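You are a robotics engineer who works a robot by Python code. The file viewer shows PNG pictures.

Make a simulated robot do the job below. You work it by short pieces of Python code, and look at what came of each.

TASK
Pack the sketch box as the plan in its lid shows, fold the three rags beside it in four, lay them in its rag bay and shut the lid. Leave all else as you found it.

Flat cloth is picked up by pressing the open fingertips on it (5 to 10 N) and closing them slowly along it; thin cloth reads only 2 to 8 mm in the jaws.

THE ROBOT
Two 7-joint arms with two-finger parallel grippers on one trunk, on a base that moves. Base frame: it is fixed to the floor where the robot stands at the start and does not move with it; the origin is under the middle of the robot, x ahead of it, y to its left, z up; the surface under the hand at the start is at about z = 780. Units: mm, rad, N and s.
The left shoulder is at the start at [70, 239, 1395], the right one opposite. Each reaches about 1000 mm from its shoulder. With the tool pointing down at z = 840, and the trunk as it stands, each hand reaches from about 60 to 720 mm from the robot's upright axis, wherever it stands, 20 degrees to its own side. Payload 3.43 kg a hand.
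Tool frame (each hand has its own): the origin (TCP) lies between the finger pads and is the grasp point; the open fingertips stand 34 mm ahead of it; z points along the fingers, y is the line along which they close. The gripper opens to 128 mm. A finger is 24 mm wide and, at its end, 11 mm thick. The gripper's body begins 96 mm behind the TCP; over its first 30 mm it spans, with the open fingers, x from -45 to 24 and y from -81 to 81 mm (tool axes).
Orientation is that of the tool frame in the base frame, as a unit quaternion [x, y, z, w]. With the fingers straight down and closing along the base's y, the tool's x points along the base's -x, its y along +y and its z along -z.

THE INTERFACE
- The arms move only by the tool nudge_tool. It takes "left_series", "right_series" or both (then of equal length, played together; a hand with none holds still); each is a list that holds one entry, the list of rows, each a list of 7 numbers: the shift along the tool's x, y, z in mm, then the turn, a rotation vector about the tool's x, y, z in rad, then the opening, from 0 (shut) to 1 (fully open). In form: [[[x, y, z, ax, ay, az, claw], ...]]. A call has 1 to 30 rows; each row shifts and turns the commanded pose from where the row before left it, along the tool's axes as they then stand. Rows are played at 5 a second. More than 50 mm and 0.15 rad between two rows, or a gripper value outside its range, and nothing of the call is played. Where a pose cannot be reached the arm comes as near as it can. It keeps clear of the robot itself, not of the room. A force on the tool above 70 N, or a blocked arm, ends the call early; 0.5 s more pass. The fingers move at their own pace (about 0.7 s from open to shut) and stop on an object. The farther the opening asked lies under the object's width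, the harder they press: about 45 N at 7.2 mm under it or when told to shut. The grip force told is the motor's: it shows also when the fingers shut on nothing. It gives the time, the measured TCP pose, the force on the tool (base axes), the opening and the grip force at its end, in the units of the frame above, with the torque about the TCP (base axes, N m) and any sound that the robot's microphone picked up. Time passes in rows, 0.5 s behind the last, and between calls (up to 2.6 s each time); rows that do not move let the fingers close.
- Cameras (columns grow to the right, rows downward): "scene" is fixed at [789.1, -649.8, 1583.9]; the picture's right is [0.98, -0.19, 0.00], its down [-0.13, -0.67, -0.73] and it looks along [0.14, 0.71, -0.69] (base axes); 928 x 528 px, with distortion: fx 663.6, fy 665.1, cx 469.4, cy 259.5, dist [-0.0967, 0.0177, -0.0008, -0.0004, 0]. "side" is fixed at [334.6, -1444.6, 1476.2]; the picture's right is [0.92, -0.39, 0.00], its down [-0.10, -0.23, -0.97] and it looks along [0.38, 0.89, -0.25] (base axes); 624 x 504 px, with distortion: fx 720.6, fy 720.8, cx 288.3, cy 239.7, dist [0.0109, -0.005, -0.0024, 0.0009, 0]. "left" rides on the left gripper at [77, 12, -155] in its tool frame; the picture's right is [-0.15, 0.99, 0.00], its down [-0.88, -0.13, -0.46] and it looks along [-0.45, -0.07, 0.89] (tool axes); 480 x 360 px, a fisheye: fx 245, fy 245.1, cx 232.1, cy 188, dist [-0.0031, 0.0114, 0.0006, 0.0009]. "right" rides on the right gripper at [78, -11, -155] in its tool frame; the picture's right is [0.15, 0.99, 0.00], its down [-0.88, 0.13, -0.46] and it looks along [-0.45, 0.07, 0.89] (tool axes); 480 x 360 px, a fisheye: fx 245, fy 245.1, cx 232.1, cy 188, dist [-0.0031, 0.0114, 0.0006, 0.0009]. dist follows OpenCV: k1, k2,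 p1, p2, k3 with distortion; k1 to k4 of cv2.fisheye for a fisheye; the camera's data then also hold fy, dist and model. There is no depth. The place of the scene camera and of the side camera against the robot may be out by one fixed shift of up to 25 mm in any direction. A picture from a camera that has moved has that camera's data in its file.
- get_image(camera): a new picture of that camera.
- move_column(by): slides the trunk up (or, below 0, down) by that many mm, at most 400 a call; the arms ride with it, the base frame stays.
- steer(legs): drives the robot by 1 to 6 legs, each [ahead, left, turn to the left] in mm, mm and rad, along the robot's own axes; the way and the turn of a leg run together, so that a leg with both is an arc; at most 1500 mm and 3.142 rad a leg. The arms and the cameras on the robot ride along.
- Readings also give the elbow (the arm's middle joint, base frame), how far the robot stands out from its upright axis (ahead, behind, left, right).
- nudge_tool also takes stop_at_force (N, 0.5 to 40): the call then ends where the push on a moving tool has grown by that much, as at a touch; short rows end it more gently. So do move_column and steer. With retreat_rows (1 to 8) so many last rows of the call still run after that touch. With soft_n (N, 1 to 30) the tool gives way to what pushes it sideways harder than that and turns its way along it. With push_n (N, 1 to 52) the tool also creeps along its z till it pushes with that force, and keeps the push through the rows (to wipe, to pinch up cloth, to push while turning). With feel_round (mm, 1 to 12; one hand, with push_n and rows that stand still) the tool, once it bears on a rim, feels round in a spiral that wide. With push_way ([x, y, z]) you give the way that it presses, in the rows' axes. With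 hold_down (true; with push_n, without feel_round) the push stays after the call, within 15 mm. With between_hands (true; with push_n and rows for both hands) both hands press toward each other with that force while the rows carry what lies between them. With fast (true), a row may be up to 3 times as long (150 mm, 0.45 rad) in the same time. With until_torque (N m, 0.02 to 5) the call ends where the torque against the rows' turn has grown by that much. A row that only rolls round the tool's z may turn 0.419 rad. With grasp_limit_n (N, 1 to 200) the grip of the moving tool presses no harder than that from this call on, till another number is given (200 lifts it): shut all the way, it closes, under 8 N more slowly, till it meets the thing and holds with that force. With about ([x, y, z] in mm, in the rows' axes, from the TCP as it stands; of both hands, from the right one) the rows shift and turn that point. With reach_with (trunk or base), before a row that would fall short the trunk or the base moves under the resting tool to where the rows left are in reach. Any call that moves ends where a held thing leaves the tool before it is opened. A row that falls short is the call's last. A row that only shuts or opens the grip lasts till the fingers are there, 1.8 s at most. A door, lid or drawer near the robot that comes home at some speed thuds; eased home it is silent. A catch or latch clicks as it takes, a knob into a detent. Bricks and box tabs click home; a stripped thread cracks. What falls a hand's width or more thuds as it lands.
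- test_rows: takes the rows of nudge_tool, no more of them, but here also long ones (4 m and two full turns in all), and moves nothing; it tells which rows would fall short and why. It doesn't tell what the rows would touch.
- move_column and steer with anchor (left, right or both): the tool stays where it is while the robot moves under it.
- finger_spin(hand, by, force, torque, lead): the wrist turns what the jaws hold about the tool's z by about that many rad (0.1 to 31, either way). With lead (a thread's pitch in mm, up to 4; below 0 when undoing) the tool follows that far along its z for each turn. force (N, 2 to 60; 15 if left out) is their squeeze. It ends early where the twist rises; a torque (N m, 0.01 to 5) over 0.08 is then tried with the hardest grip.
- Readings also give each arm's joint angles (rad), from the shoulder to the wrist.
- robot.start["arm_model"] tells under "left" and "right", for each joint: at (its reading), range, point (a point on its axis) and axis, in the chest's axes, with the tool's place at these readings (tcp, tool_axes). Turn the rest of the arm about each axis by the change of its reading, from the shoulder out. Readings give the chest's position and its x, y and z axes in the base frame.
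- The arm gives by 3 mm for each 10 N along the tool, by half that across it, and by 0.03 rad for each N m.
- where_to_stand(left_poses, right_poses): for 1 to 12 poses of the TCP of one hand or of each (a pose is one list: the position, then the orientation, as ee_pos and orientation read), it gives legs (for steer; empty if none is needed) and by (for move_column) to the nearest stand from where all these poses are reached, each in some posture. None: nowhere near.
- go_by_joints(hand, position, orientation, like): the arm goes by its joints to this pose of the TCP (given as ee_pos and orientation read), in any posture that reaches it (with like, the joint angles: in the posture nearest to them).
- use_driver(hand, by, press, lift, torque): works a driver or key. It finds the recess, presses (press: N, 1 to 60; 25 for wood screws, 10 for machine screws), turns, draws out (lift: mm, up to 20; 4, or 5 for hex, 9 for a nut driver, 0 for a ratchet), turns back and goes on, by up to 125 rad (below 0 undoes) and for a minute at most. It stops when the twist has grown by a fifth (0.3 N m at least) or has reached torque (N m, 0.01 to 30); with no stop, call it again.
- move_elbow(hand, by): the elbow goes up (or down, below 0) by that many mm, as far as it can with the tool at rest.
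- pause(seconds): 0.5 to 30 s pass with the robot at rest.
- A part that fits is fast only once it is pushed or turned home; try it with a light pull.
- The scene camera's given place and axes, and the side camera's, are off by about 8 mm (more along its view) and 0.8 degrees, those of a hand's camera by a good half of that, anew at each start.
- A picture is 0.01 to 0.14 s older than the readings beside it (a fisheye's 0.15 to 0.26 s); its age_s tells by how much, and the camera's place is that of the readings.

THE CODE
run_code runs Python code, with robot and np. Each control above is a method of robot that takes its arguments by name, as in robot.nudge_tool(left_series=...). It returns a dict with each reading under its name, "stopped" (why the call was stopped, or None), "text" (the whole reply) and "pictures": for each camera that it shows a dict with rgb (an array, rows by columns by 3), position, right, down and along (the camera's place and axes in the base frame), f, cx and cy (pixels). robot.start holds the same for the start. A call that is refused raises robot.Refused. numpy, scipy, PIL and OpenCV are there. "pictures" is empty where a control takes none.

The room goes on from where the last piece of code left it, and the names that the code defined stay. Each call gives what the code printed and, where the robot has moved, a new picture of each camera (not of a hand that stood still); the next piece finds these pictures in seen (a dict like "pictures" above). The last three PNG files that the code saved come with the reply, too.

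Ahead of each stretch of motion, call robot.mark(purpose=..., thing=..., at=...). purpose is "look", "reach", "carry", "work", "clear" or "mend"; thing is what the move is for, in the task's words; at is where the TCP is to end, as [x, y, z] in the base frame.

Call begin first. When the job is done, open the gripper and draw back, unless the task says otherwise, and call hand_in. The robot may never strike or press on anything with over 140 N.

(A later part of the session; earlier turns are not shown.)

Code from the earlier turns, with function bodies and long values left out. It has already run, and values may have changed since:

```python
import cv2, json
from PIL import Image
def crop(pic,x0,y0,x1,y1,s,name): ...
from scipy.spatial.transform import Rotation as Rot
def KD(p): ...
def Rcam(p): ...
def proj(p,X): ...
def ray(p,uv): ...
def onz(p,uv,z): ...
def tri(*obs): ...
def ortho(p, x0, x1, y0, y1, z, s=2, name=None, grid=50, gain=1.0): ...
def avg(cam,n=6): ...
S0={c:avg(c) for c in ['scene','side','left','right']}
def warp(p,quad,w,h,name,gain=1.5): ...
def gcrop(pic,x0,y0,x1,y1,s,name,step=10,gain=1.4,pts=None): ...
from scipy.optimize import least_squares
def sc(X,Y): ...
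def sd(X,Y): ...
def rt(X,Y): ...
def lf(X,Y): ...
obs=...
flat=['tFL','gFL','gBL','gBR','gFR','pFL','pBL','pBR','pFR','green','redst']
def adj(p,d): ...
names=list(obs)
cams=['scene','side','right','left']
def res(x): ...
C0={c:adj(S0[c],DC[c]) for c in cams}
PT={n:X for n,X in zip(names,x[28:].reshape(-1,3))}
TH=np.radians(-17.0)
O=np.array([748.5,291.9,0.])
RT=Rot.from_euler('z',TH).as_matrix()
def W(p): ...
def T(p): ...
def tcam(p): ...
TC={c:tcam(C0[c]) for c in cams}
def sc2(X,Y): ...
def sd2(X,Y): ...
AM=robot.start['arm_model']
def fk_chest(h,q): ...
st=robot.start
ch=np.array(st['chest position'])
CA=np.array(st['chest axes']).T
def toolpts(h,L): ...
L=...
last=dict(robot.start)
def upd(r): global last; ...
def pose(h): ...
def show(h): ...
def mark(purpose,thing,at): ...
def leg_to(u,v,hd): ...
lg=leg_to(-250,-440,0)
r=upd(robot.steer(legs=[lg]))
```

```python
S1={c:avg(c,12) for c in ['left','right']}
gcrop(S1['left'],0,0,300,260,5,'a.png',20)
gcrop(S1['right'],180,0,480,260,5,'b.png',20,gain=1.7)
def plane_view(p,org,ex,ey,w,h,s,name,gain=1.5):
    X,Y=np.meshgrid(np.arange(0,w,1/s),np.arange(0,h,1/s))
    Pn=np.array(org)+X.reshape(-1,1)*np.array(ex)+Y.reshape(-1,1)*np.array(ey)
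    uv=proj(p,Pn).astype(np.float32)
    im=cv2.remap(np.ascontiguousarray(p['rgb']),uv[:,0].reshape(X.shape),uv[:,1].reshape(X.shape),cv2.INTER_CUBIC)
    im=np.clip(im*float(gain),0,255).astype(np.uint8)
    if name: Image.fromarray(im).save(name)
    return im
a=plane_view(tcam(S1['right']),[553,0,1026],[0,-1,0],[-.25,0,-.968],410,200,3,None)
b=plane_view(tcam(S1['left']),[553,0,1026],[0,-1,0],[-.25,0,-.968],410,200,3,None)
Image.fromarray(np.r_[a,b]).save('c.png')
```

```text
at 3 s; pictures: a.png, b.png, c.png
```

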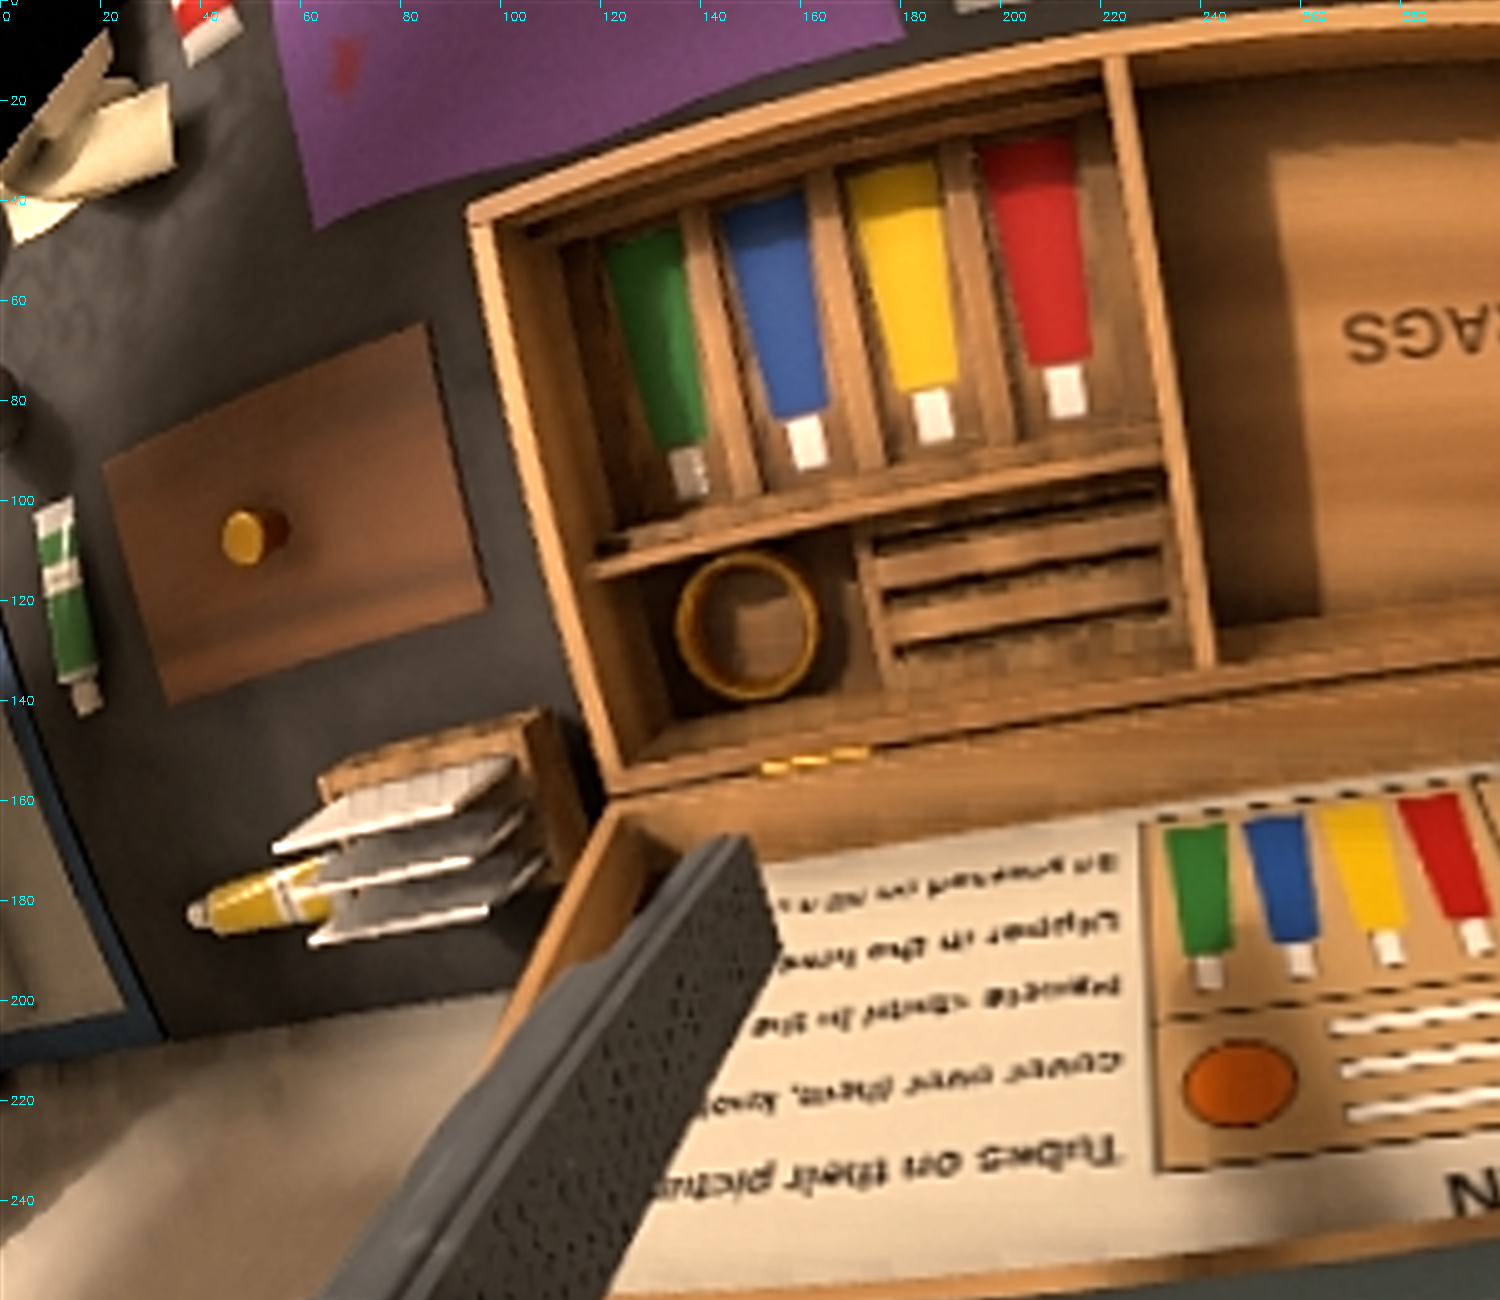

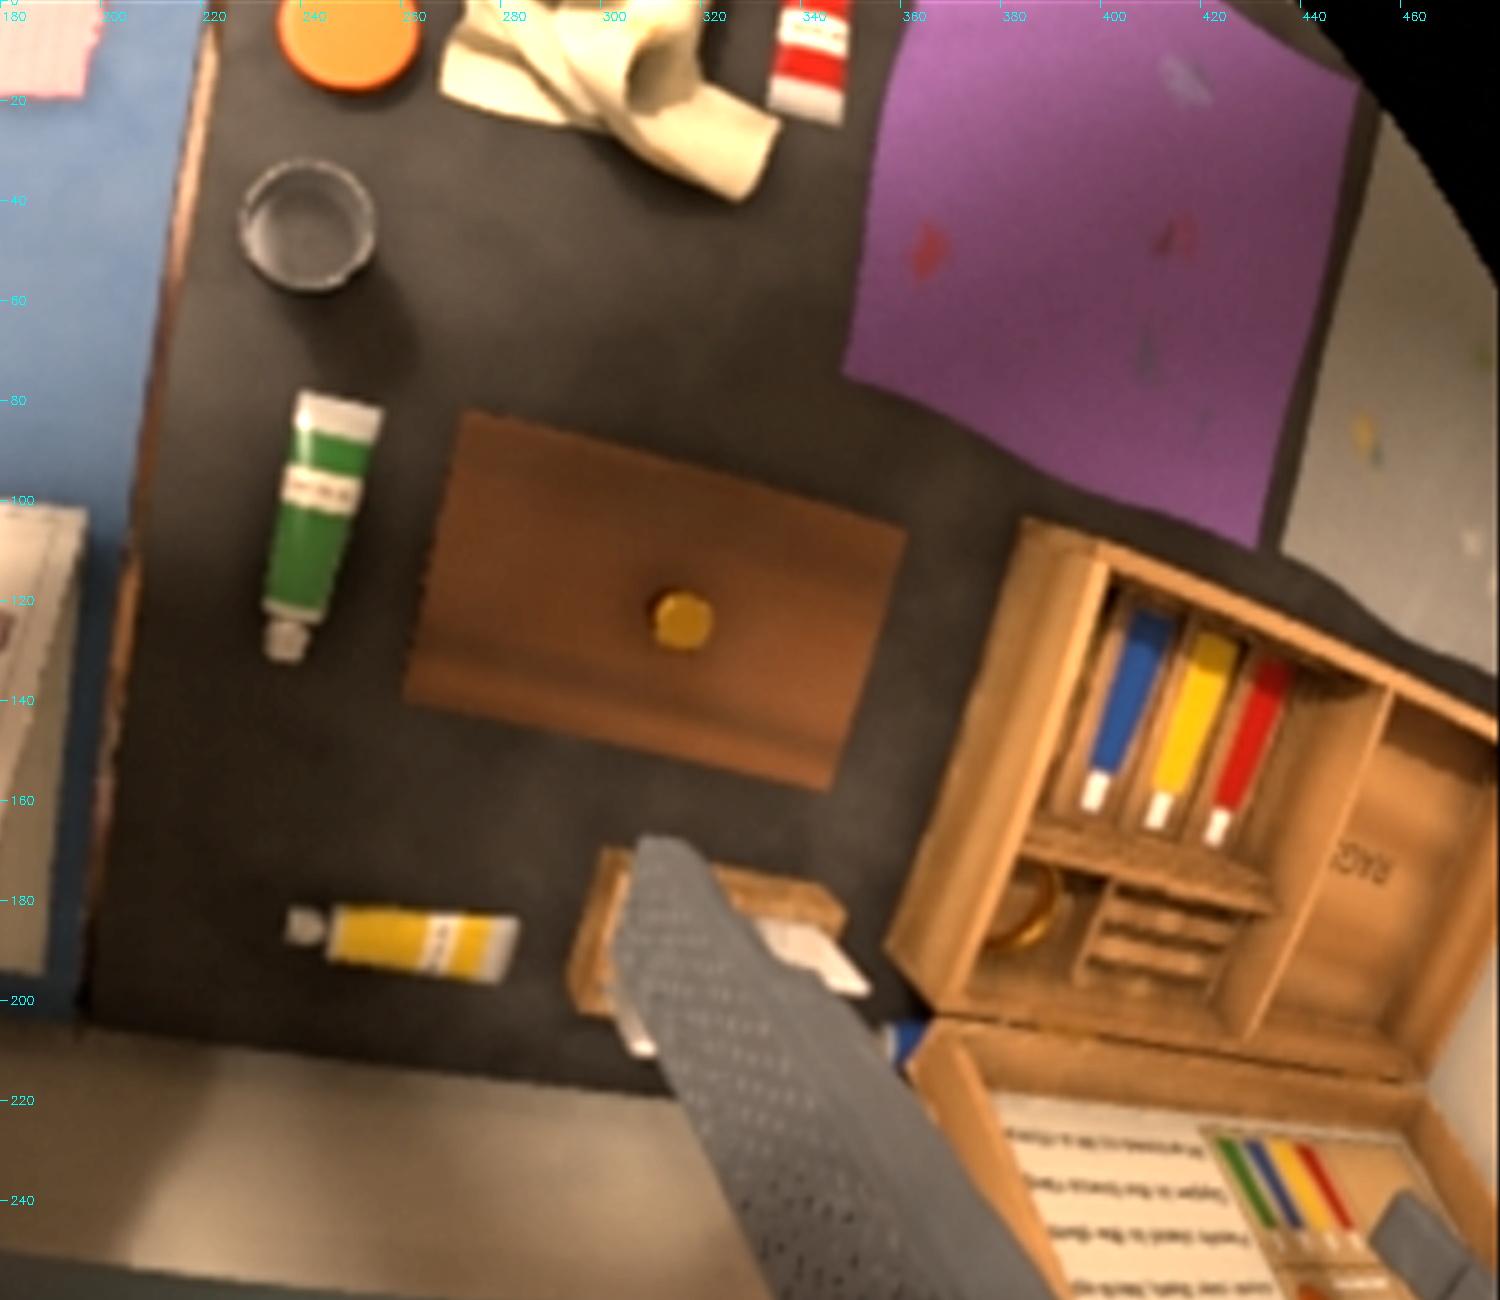

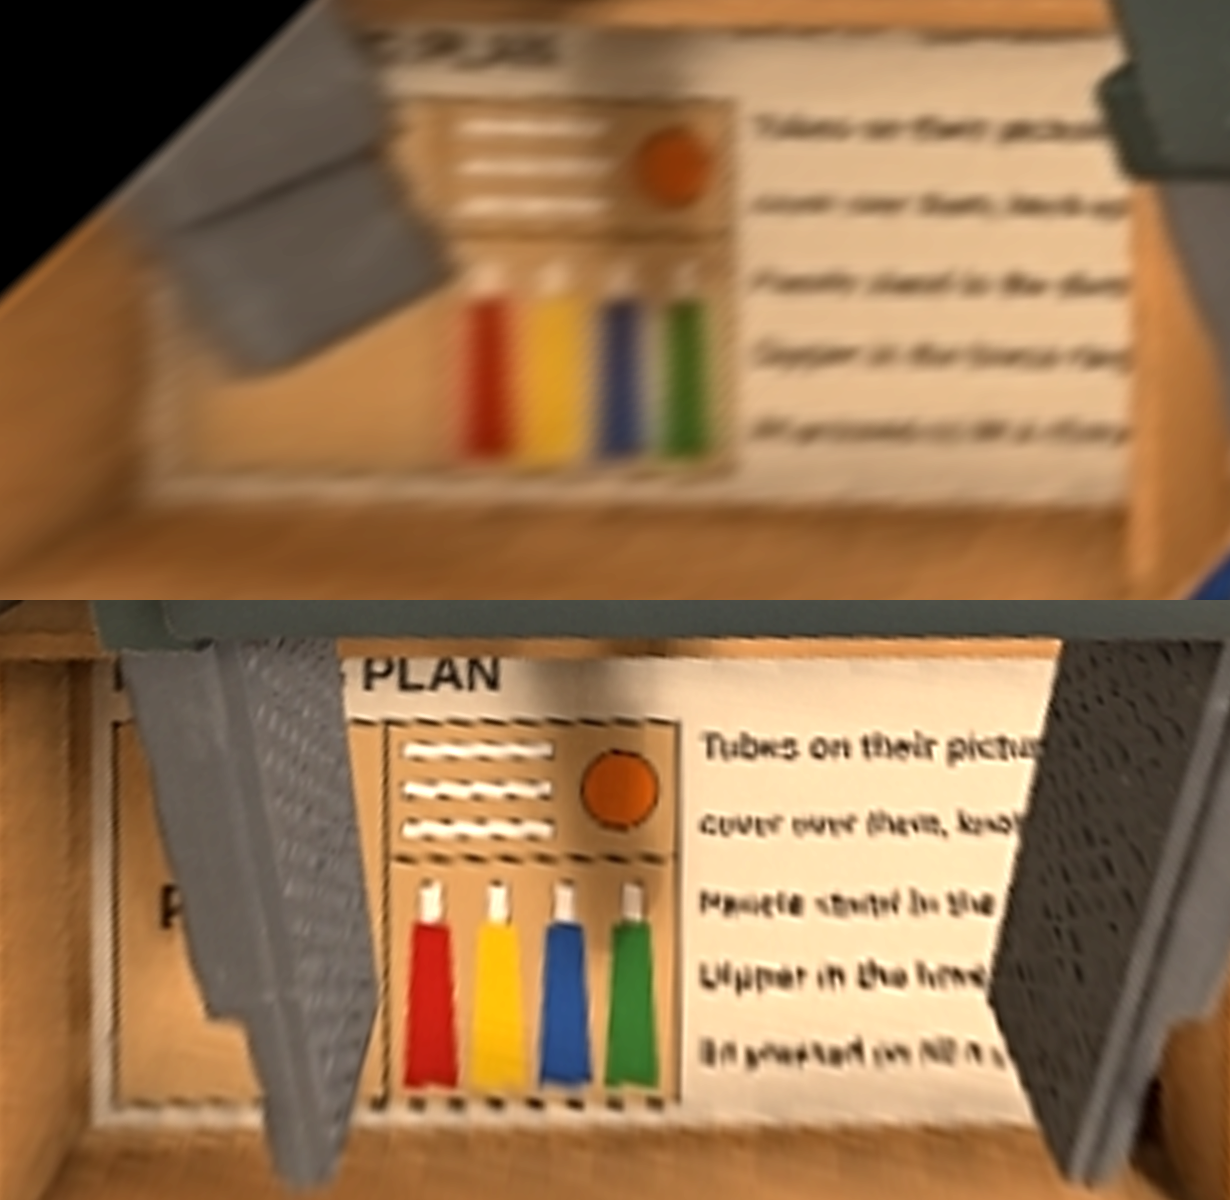

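```python
def toolpose_of(h): 
    return np.array(last[h+'_ee_pos'],float),Rot.from_quat(last[h+'_orientation']).as_matrix()
for h in ('left','right'):
    S1[h]['tool']=toolpose_of(h)
    S0[h]['tool']=(np.array(st[h+'_ee_pos'],float),Rot.from_quat(st[h+'_orientation']).as_matrix())
    for S in (S0,S1):
        p,R=S[h]['tool']; print(h,R.T@(S[h]['position']-p),np.round(R.T@S[h]['along'],4).tolist(),np.round(R.T@S[h]['right'],4).tolist())
L=np.array([[x,y,z] for x in(-12,12) for y in(-64,64) for z in (34,)])
ims=[]
for h,S in (('left',S0),('left',S1),('right',S0),('right',S1)):
    p,R=S[h]['tool']; uv=proj(S[h],L@R.T+p); print(h,uv.tolist())
    ims.append(np.c_[gcrop(S[h],125,135,185,205,6,None,10,2,uv),gcrop(S[h],285,135,345,205,6,None,10,2,uv)])
Image.fromarray(np.r_[np.c_[ims[0].transpose(2,0,1),ims[1].transpose(2,0,1)].transpose(1,2,0)] if False else ims[0]).save('a.png')
```

```text
left [  76.8   12.4 -155.4] [-0.4492, -0.0665, 0.8909] [-0.1472, 0.9891, -0.0003]
left [  77.1   12.5 -155.4] [-0.4494, -0.0675, 0.8908] [-0.1476, 0.9891, 0.0006]
right [  77.3  -11.5 -156.4] [-0.4506, 0.0676, 0.8901] [0.1462, 0.9893, -0.0011]
right [  77.   -11.4 -156.5] [-0.4486, 0.0669, 0.8913] [0.1464, 0.9892, -0.0006]
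left [[162.30097051308724, 190.56413752886692], [306.0725277632861, 171.22939451166204], [155.13153811741344, 166.0483896181566], [305.24071592115956, 144.8639127321643]]
left [[162.52673139452872, 190.71473916826065], [306.1784368673424, 171.4030315162648], [155.35594204915913, 166.23471089831446], [305.3465034250172, 145.0648666700862]]
right [[157.2240009857831, 170.8532524770089], [300.3652282469271, 189.8567617191004], [157.97519439574938, 144.63918084478075], [307.4193847411891, 165.42541591009308]]
right [[157.27241753096132, 171.01211655912908], [300.3780711558432, 190.09880026629952], [158.04755320812126, 144.79481000149514], [307.4271288876639, 165.6544720630961]]
Traceback (most recent call last):
  File "code10", line 14, in <module>
    Image.fromarray(np.r_[np.c_[ims[0].transpose(2,0,1),ims[1].transpose(2,0,1)].transpose(1,2,0)] if False else ims[0]).save('a.png')
    ~~~~~~~~~~~~~~~^^^^^^^^^^^^^^^^^^^^^^^^^^^^^^^^^^^^^^^^^^^^^^^^^^^^^^^^^^^^^^^^^^^^^^^^^^^^^^^^^^^^^^^^^^^^^^^^^^^^^
TypeError: Cannot handle this data type: (1, 1, 6), |u1
at 3 s; pictures: none, as the robot has not moved
```

```python
ims=[]
for h,S in (('left',S0),('left',S1),('right',S0),('right',S1)):
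    p,R=S[h]['tool']; uv=proj(S[h],L@R.T+p)
    ims.append(np.hstack([gcrop(S[h],130,135,175,205,8,None,10,1.8,uv),gcrop(S[h],285,135,330,205,8,None,10,1.8,uv)]))
Image.fromarray(np.vstack([np.hstack(ims[:2]),np.hstack(ims[2:])])).save('a.png')
gcrop(C0['scene'],490,290,700,460,7,'b.png',10)
gcrop(S1['left'],90,70,260,170,9,'c.png',10)
```

```text
at 3 s; pictures: a.png, b.png, c.png
```

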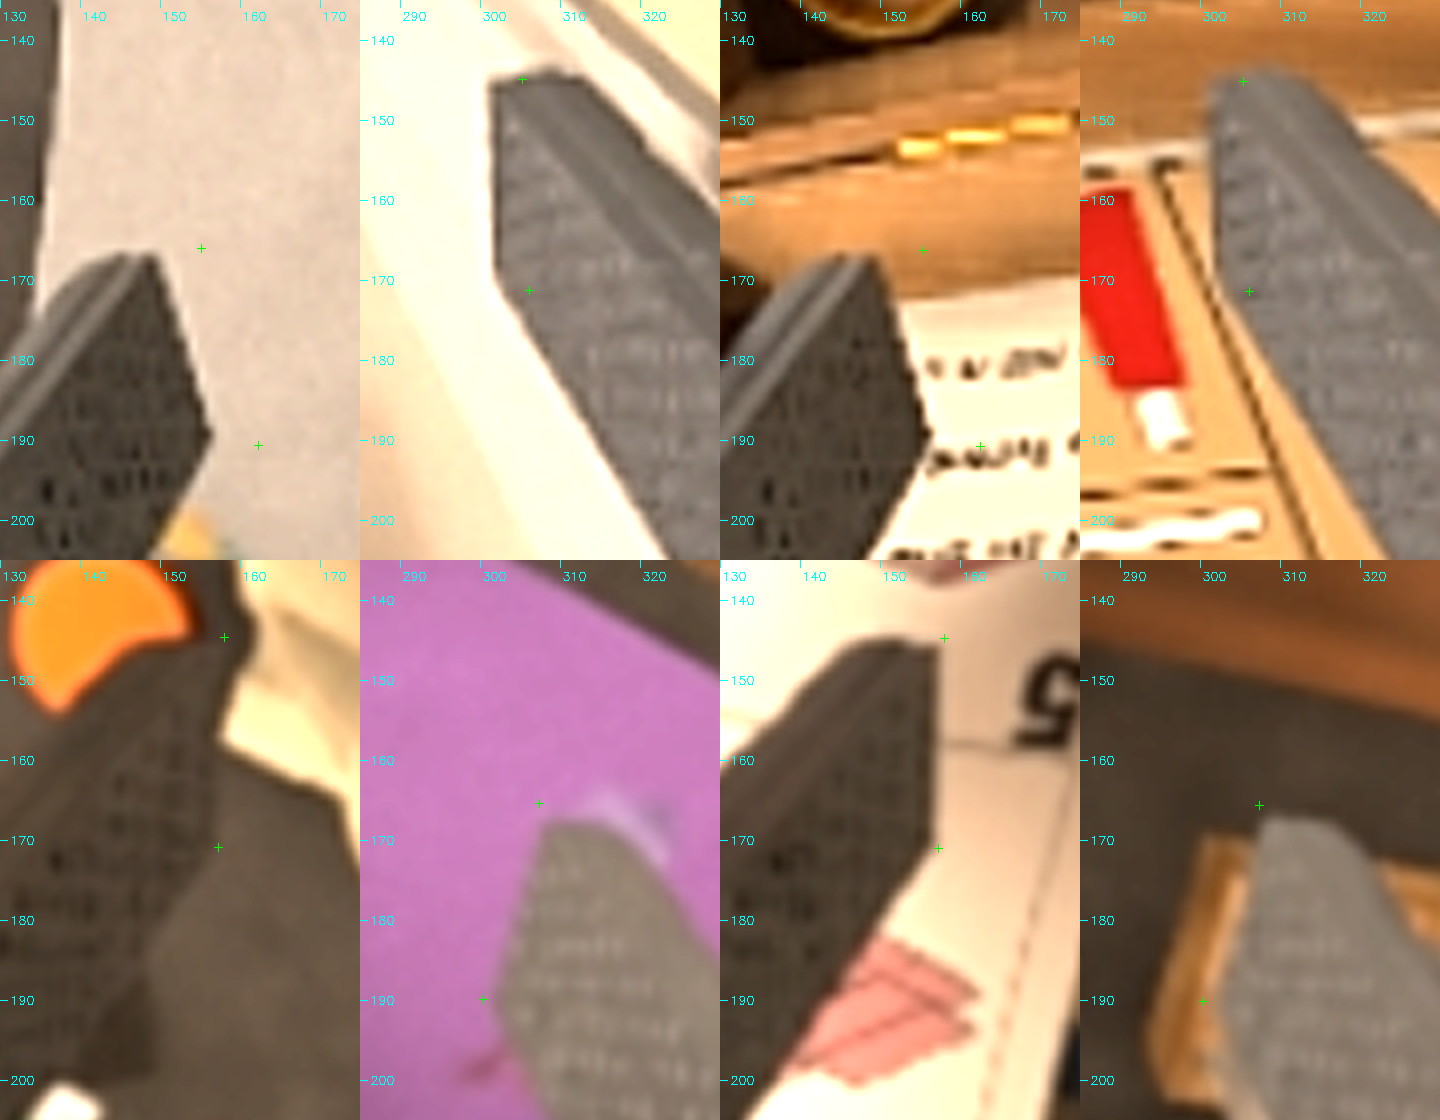

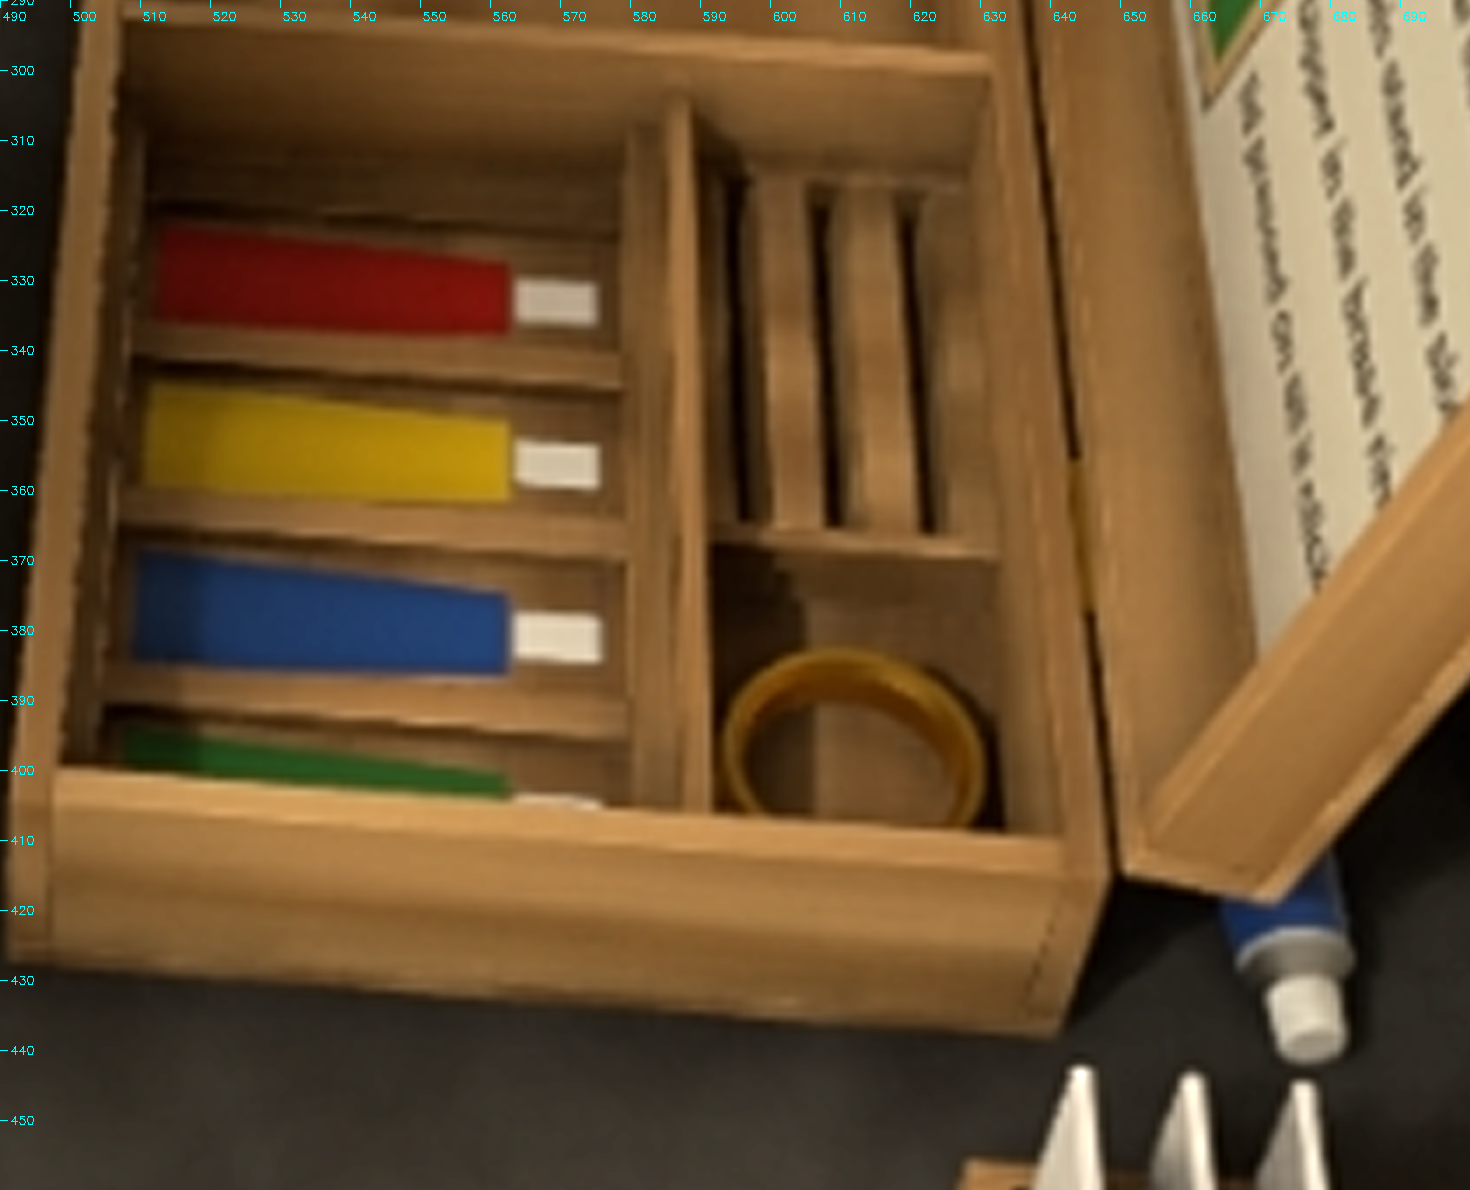

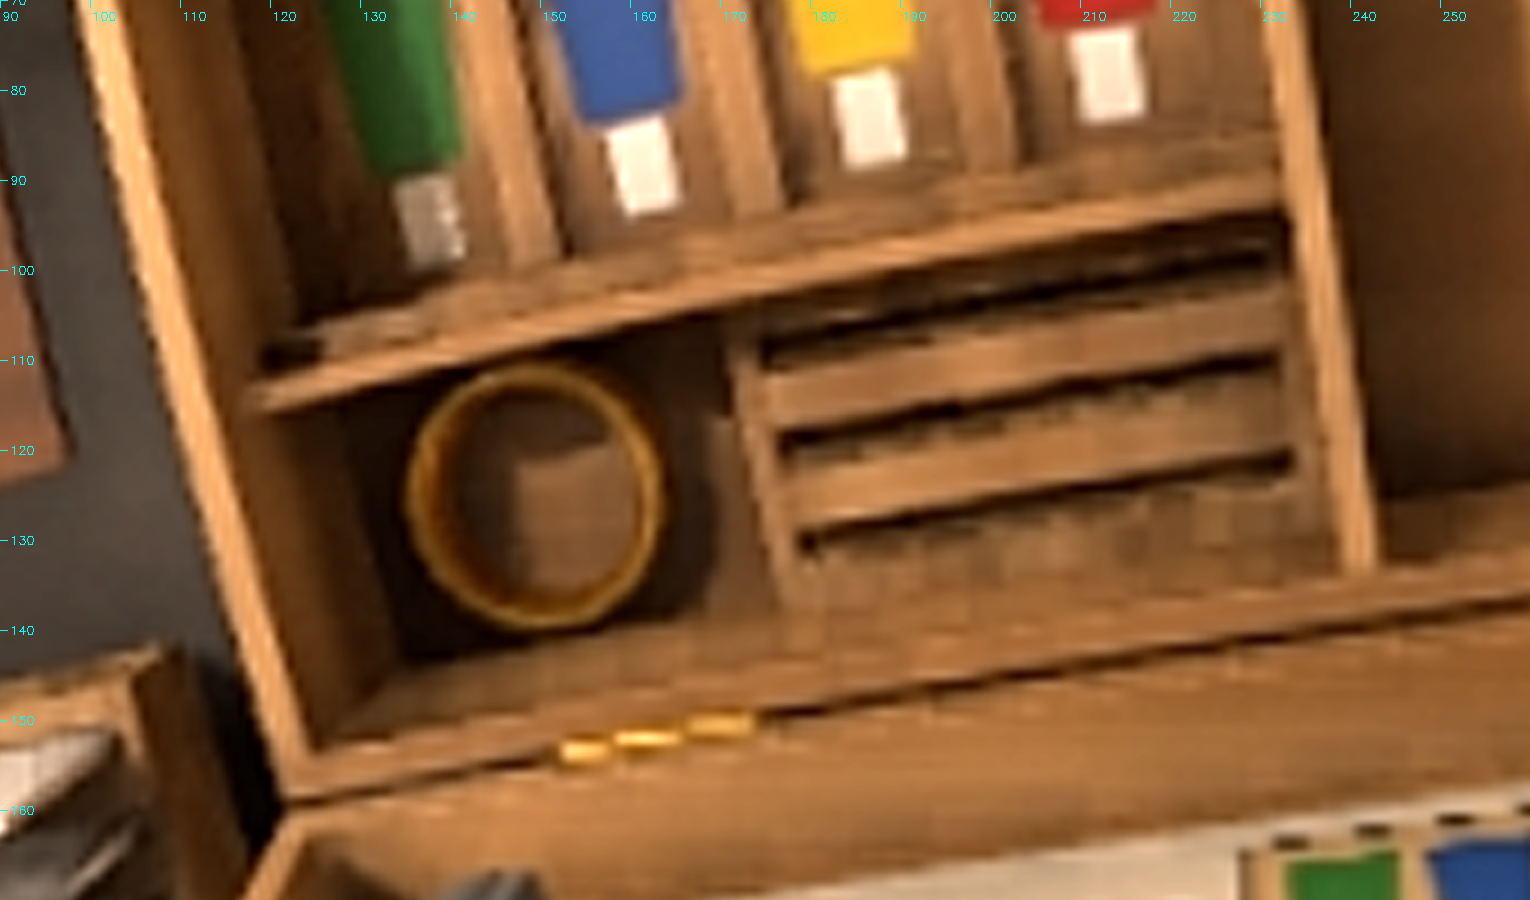

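```python
def l1(X,Y): return (X/5,Y/5)
def r1(X,Y): return (180+X/5,Y/5)
def l1z(X,Y): return (90+X/9,70+Y/9)
def scz(X,Y): return (490+X/7,290+Y/7)
IM={'scene':('scene',S0['scene']),'side':('side',S0['side']),'left':('left',S0['left']),'right':('right',S0['right']),'L1':('left',S1['left']),'R1':('right',S1['right'])}
def addo(n,**k): obs.setdefault(n,{}).update(k)
addo('pBR',L1=l1(315,232),R1=r1(842,374)); addo('pBL',L1=l1(907,38),R1=r1(1255,549)); addo('gBR',R1=r1(1281,550))
addo('redst',L1=l1(344,66),R1=r1(929,252))
addo('cFL',L1=l1(425,321),R1=r1(907,533)); addo('cBL',L1=l1(488,607),R1=r1(829,791)); addo('cFR',L1=l1(102,465),R1=r1(463,409))
addo('cBR',L1=l1(170,705),R1=r1(404,697),side=sd(1215,767))
addo('bFRb',R1=r1(1024,516)); addo('bFRt',L1=l1(467,208),R1=r1(1099,541)); addo('bBRt',L1=l1z(290,797),R1=r1(931,1013)); addo('bBRb',R1=r1(886,947))
addo('capR',scene=scz(556,302),L1=l1z(1108,74),R1=r1(1217,827))
addo('capY',scene=scz(557,465),L1=l1z(869,119),R1=r1(1159,810))
addo('capB',scene=scz(557,637),L1=l1z(643,166),R1=r1(1096,791))
addo('knob',L1=l1(242,537),R1=r1(683,621),side=sd(1019,601),right=rt(330,818))
addo('divF',scene=sc(743,304),L1=l1(1116,57),R1=r1(1387,689)); addo('divB',scene=sc(1114,327),L1=l1z(1359,570),R1=r1(1248,1036))
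addo('p1L',scene=scz(1082,1070),side=sd(1249,361),L1=l1(450,811),R1=r1(867,992))
addo('p2L',scene=scz(1192,1076),side=sd(1295,359),L1=l1(470,859)); addo('p3L',scene=scz(1304,1085),side=sd(1340,358),L1=l1(487,909))
addo('p1R',scene=sc(1171,968),side=sd(1304,457),L1=l1(273,850)); addo('p3R',scene=sc(1273,974),side=sd(1402,451),L1=l1(309,941))
addo('cup',R1=r1(307,226),side=sd(794,743))
addo('ring',L1=l1z(535,496),scene=scz(852,762))
TIP={'left':[(149.4,166.7),(156.4,189.6),(300.9,144.9),(301.6,169.6)],'right':[(157.2,145.5),(156.6,169.8),(307.6,167.3),(301.0,190.3)]}
NOM={}
for h in ('left','right'):
    ps=[];Rs=[]
    for S in (S0,S1):
        p,R=S[h]['tool']; ps.append(R.T@(S[h]['position']-p)); Rs.append(Rcam(S[h])@R)
    NOM[h]=(np.mean(ps,0),Rot.from_matrix(Rs).mean().as_matrix())
def handadj(p,d):
    # d: mount error in the camera's own axes
    Rc=Rcam(p); return adj(p,np.r_[Rc.T@d[:3],Rc.T@d[3:]])
def tipcam(h,d):
    q=dict(S0[h]); q['position']=NOM[h][0]; q['right'],q['down'],q['along']=NOM[h][1]; return handadj(q,d)
def runBA(verbose=True):
    global CAL,PT,BA
    names=list(obs); ims=list(IM)
    X0=np.array([tri(*[(IM[c][1],uv) for c,uv in obs[n].items()])[0] for n in names])
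    hims=[k for k in ims if IM[k][0] in('left','right')]
    n0=24+3+1+2+3+6*len(hims)
    def cams_(x):
        d=x[:24].reshape(4,6); sh=x[24:27]; od=x[30:33]; e=x[33:n0].reshape(-1,6); C={}
        for k in ims:
            c,p=IM[k]; i=cams.index(c)
            if i<2: C[k]=adj(p,d[i]+np.r_[sh,0,0,0])
            else:
                q=adj(handadj(p,d[i]),e[hims.index(k)])
                if k in('left','right'):   # pictures from before the drive: odometry error
                    q=adj(q,np.r_[od[0]-od[2]*q['position'][1],od[1]+od[2]*q['position'][0],0,0,0,od[2]])
                C[k]=q
        return C
    def res(x):
        d=x[:24].reshape(4,6); zt=x[27]; X=x[n0:].reshape(-1,3); r=[]; C=cams_(x)
        for k in ims:
            idx=[i for i,n in enumerate(names) if k in obs[n]]
            if idx: r+=list(((proj(C[k],X[idx])-np.array([obs[names[i]][k] for i in idx]))/0.4).ravel())
        r+=[(X[i,2]-zt)/0.7 for i,n in enumerate(names) if n in flat]
        for i in range(4):
            k=1 if i<2 else 0.55
            r+=list(d[i,:3]/(5*k))+list(d[i,3:]/(0.008*k))
        hw,tz=x[28:30]
        for h in('left','right'):
            r+=list(((proj(tipcam(h,d[cams.index(h)]),[[hw,-64,tz],[-hw,-64,tz],[hw,64,tz],[-hw,64,tz]])-TIP[h])/0.4).ravel())
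        r+=[(hw-11.5)/1,(tz-34)/0.7]+list(x[24:27]/14)+[(zt-781)/5]+list(x[30:33]/[3,3,0.003])+list((x[33:n0].reshape(-1,6)/[.6,.6,.6,.0015,.0015,.0015]).ravel())
        return np.array(r)
    so=least_squares(res,np.r_[np.zeros(27),781,11.5,34,np.zeros(n0-30),X0.ravel()],x_scale='jac',loss='soft_l1',f_scale=2)
    x=so.x; d=x[:24].reshape(4,6)
    CAL={c:d[i]+(np.r_[x[24:27],0,0,0] if i<2 else 0) for i,c in enumerate(cams)}
    PT={n:T(X) for n,X in zip(names,x[n0:].reshape(-1,3))}; BA={k:tcam(v) for k,v in cams_(x).items()}
    if verbose:
        print(so.cost,len(so.fun)); print(np.c_[d[:,:3],np.degrees(d[:,3:])*10],x[24:32],x[32]*1000)
        for n in names: print(n,PT[n],{k:round(float(np.linalg.norm(proj(BA[k],PT[n])[0]-uv)),1) for k,uv in obs[n].items()})
runBA()
def cal(p,c): return tcam(adj(p,CAL[c]) if c in('scene','side') else handadj(p,CAL[c]))
def look(c,n=8):
    p=avg(c,n); q=cal(p,c); q['raw']=p; return q
```

```text
54.42524398967715 328
[[ 0.9  1.8 -0.9 -3.5  8.1  0.5]
 [-0.3 -1.1 -1.6 -2.4  2.6  3.4]
 [ 1.  -0.3  1.5  0.1 -1.9 -4.3]
 [ 4.9 -0.9  2.  -3.8 -0.5  0.4]] [  4.4   5.2 -26.5 778.2  11.1  33.7   4.   -1.7] -1.8638795584841088
tFL [  5.3   1.7 777.6] {'scene': 0.3, 'side': 0.1, 'right': 0.2, 'left': 0.3}
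gFL [ 24.5  -4.7 778.4] {'scene': 0.3, 'side': 0.3, 'right': 0.1, 'left': 0.1}
gBL [260.3  -9.  778.5] {'scene': 0.4, 'side': 0.2, 'left': 0.3}
gBR [ 256.  -242.9  778. ] {'scene': 0.1, 'side': 0.3, 'right': 0.2, 'R1': 0.3}
gFR [  20.1 -237.5  778.4] {'scene': 0.1, 'side': 0.2, 'right': 0.5, 'left': 0.3}
pFL [  24.7 -255.7  778.5] {'scene': 0.1, 'side': 0.3, 'right': 0.3, 'left': 0.1}
pBL [ 261.1 -260.9  778.2] {'scene': 0.5, 'side': 0.2, 'right': 0.4, 'L1': 0.0, 'R1': 0.3}
pBR [ 256.8 -495.8  778.1] {'scene': 0.2, 'side': 0.2, 'right': 0.1, 'left': 0.3, 'L1': 0.2, 'R1': 0.2}
pFR [  21.1 -489.5  778. ] {'scene': 0.1, 'side': 0.2, 'right': 0.3, 'left': 0.3}
green [ 110.8 -125.   778.4] {'scene': 0.2, 'side': 0.0, 'right': 0.0, 'left': 0.2}
redst [ 197.7 -469.6  778. ] {'scene': 0.4, 'side': 0.5, 'right': 0.3, 'left': 0.4, 'L1': 0.2, 'R1': 0.2}
cFL [ 309.1 -452.7  780.5] {'scene': 0.1, 'side': 0.1, 'right': 0.3, 'left': 0.5, 'L1': 0.3, 'R1': 0.2}
cBL [ 421.  -454.5  780.8] {'scene': 0.1, 'side': 0.3, 'L1': 0.4, 'R1': 0.1}
cFR [ 306.1 -637.1  780. ] {'side': 0.1, 'right': 0.1, 'left': 0.2, 'L1': 0.0, 'R1': 0.2}
bFRb [ 287.5 -398.2  778.5] {'scene': 0.2, 'side': 0.5, 'right': 0.2, 'R1': 0.3}
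bFLt [287.2  -6.2 833. ] {'scene': 0.1, 'side': 0.2}
bFRt [ 287.6 -397.   833.6] {'scene': 0.1, 'side': 1.0, 'L1': 0.4, 'R1': 0.7}
bBRt [ 487.3 -396.2  833.9] {'scene': 0.2, 'side': 0.2, 'L1': 0.4, 'R1': 2.3}
bBRb [ 487.  -396.9  777. ] {'scene': 0.5, 'side': 1.6, 'R1': 0.2}
cBR [ 417.2 -638.6  779.3] {'L1': 0.2, 'R1': 0.4, 'side': 0.2}
capR [ 391.8 -228.5  783.7] {'scene': 0.0, 'L1': 0.0, 'R1': 0.1}
capY [ 392.  -272.7  783.8] {'scene': 0.1, 'L1': 0.0, 'R1': 0.1}
capB [ 391.8 -316.4  783.6] {'scene': 0.0, 'L1': 0.0, 'R1': 0.0}
knob [ 363.  -546.1  800.4] {'L1': 0.5, 'R1': 0.4, 'side': 0.3, 'right': 0.4}
divF [ 295.1 -196.   831.6] {'scene': 0.1, 'L1': 0.2, 'R1': 0.6}
divB [ 478.5 -196.9  833.5] {'scene': 0.2, 'L1': 0.2, 'R1': 0.8}
p1L [ 475.7 -449.2  851.5] {'scene': 0.4, 'side': 0.1, 'L1': 0.3, 'R1': 0.4}
p2L [ 494.3 -448.5  850.9] {'scene': 0.2, 'side': 0.3, 'L1': 0.0}
p3L [ 513.3 -449.   850.9] {'scene': 0.1, 'side': 0.1, 'L1': 0.1}
p1R [ 475.2 -537.2  850.2] {'scene': 0.1, 'side': 0.3, 'L1': 0.1}
p3R [ 513.  -537.1  850.8] {'scene': 0.1, 'side': 0.1, 'L1': 0.1}
cup [ 256.5 -703.6  834.9] {'R1': 0.1, 'side': 0.1}
ring [ 448.4 -348.4  793.2] {'L1': 0.0, 'scene': 0.0}
at 3 s; pictures: none, as the robot has not moved
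```

```python
ortho(BA['L1'],270,520,-420,-170,784,5,'a.png',grid=10,gain=1.5)
ortho(BA['R1'],130,590,-760,-430,788,3.2,'b.png',grid=20,gain=1.8)
print('slots')
for n,a,b in [('s1R',scz(742,522),l1z(760,352)),('s2R',scz(833,528),l1z(777,445)),('s3R',scz(928,535),l1z(797,543)),('s1L',scz(733,178),l1z(1271,258)),('s2L',scz(819,205),l1z(1281,360)),('s3L',scz(909,215),l1z(1293,463)),('blockR',scz(995,550),l1z(790,610)),('div2L',scz(677,95),l1z(1278,186)),('ledgeB L',scz(641,125),l1z(1265,150))]:
    print(n,tri((BA['scene'],a),(BA['L1'],b)))
print('bluecap',onz(BA['scene'],[scz(1308,1040),scz(1296,955),scz(1280,900)],788))
print('blue shoulder',tri((BA['scene'],scz(1293,940)),(BA['R1'],r1(893,1040))))
print('green cap',tri((BA['side'],sd(1219,815)),(BA['R1'],r1(284,655)),(BA['L1'],l1(91,712))))
print('green tail',tri((BA['side'],sd(941,848)),(BA['R1'],r1(342,399)),(BA['L1'],l1(53,505))))
print('yel cap',tri((BA['R1'],r1(289,926)),(BA['L1'],l1(190,914)),(BA['left'],lf(152,892))))
print('red',tri((BA['scene'],sc(128,953)),(BA['right'],rt(563,348)),(BA['left'],lf(100,245))),tri((BA['scene'],sc(365,967)),(BA['right'],rt(500,523)),(BA['left'],lf(160,430)),(BA['R1'],r1(805,117))))
print('lid',tri((BA['right'],rt(170,416)),(BA['side'],sd(557,873)),(BA['R1'],r1(349,32))))
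for n,a,b in [('lid top L inner',sc2(607,54),sd2(935,72)),('lid top R inner',sc2(741,655),sd2(1103,250)),('lid top R outer',sc2(823,665),sd2(1159,256)),('lid bot R outer',sc2(574,954),sd2(1055,603)),('lid bot R in',sc2(511,944),sd2(1000,598)),('tab',sc2(712,290),sd2(1038,135))]:
    print(n,tri((BA['scene'],a),(BA['side'],b))[0])
print('table back',onz(BA['R1'],[r1(92,1022),r1(660,1095)],778))
gcrop(C0['scene'],640,0,928,528,2.6,'c.png',20,gain=1.8,pts=proj(BA['scene'],[[u,v,z] for u in (590,) for v in (20,30) for z in (778,900,1000,1100,1200)]))
```

```text
slots
s1R (array([ 428.5, -297.1,  800.5]), [array([0.7, 0. ]), array([-0.1, -0.6])])
s2R (array([ 446.3, -297.5,  801. ]), [array([ 0.4, -0. ]), array([-0.1, -0.3])])
s3R (array([ 465.2, -297.7,  801.1]), [array([ 0.3, -0. ]), array([-0. , -0.2])])
s1L (array([ 428.4, -204.3,  800.2]), [array([-0., -0.]), array([0., 0.])])
s2L (array([ 447.7, -205.4,  794.5]), [array([ 0., -0.]), array([-0., -0.])])
s3L (array([ 467.2, -206. ,  793.9]), [array([ 0., -0.]), array([-0., -0.])])
blockR (array([ 477.8, -301.4,  802.4]), [array([-0.1,  0. ]), array([0., 0.])])
div2L (array([ 414.1, -201.1,  821.9]), [array([0., 0.]), array([-0., -0.])])
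ledgeB L (array([ 407.8, -202.4,  813.1]), [array([0.3, 0. ]), array([-0. , -0.3])])
bluecap [[ 532.6 -400.6  788. ]
 [ 532.3 -382.1  788. ]
 [ 530.5 -370.   788. ]]
blue shoulder (array([ 536.9, -367.2,  770.7]), [array([-0.1, -0.2]), array([-0.1, -0. ])])
green cap (array([ 406.6, -685.7,  787.7]), [array([-0.3,  0.2]), array([0.1, 0.4]), array([-0.1, -0. ])])
green tail (array([ 310.8, -680. ,  777.6]), [array([-0.1,  0.2]), array([0.1, 0.2]), array([-0.2, -0.1])])
yel cap (array([ 511.3, -667.2,  790.2]), [array([-0.2, -0.8]), array([0.1, 0.2]), array([0.1, 0.4])])
red (array([  67.8, -541.2,  787. ]), [array([0.6, 0.6]), array([0.5, 0.2]), array([-0.3, -0.3])]) (array([ 162.9, -530.6,  777.8]), [array([ 0.1, -0.7]), array([-0.3, -0.1]), array([-0.1, -0.3]), array([-0.1,  0.3])])
lid (array([ 176.6, -700.5,  788.3]), [array([0.2, 0.8]), array([-0.1,  0.5]), array([-0.2, -0.7])])
lid top L inner [ 539.3   -3.2 1027.2]
lid top R inner [ 536.2 -396.7 1024.7]
lid top R outer [ 566.8 -394.7 1020. ]
lid bot R outer [ 517.6 -397.4  830.8]
lid bot R in [ 489.  -397.1  834.9]
tab [ 555.  -199.8 1035. ]
table back [[ 577.1 -741.   778. ]
 [ 577.3 -483.   778. ]]
at 3 s; pictures: a.png, b.png, c.png
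```

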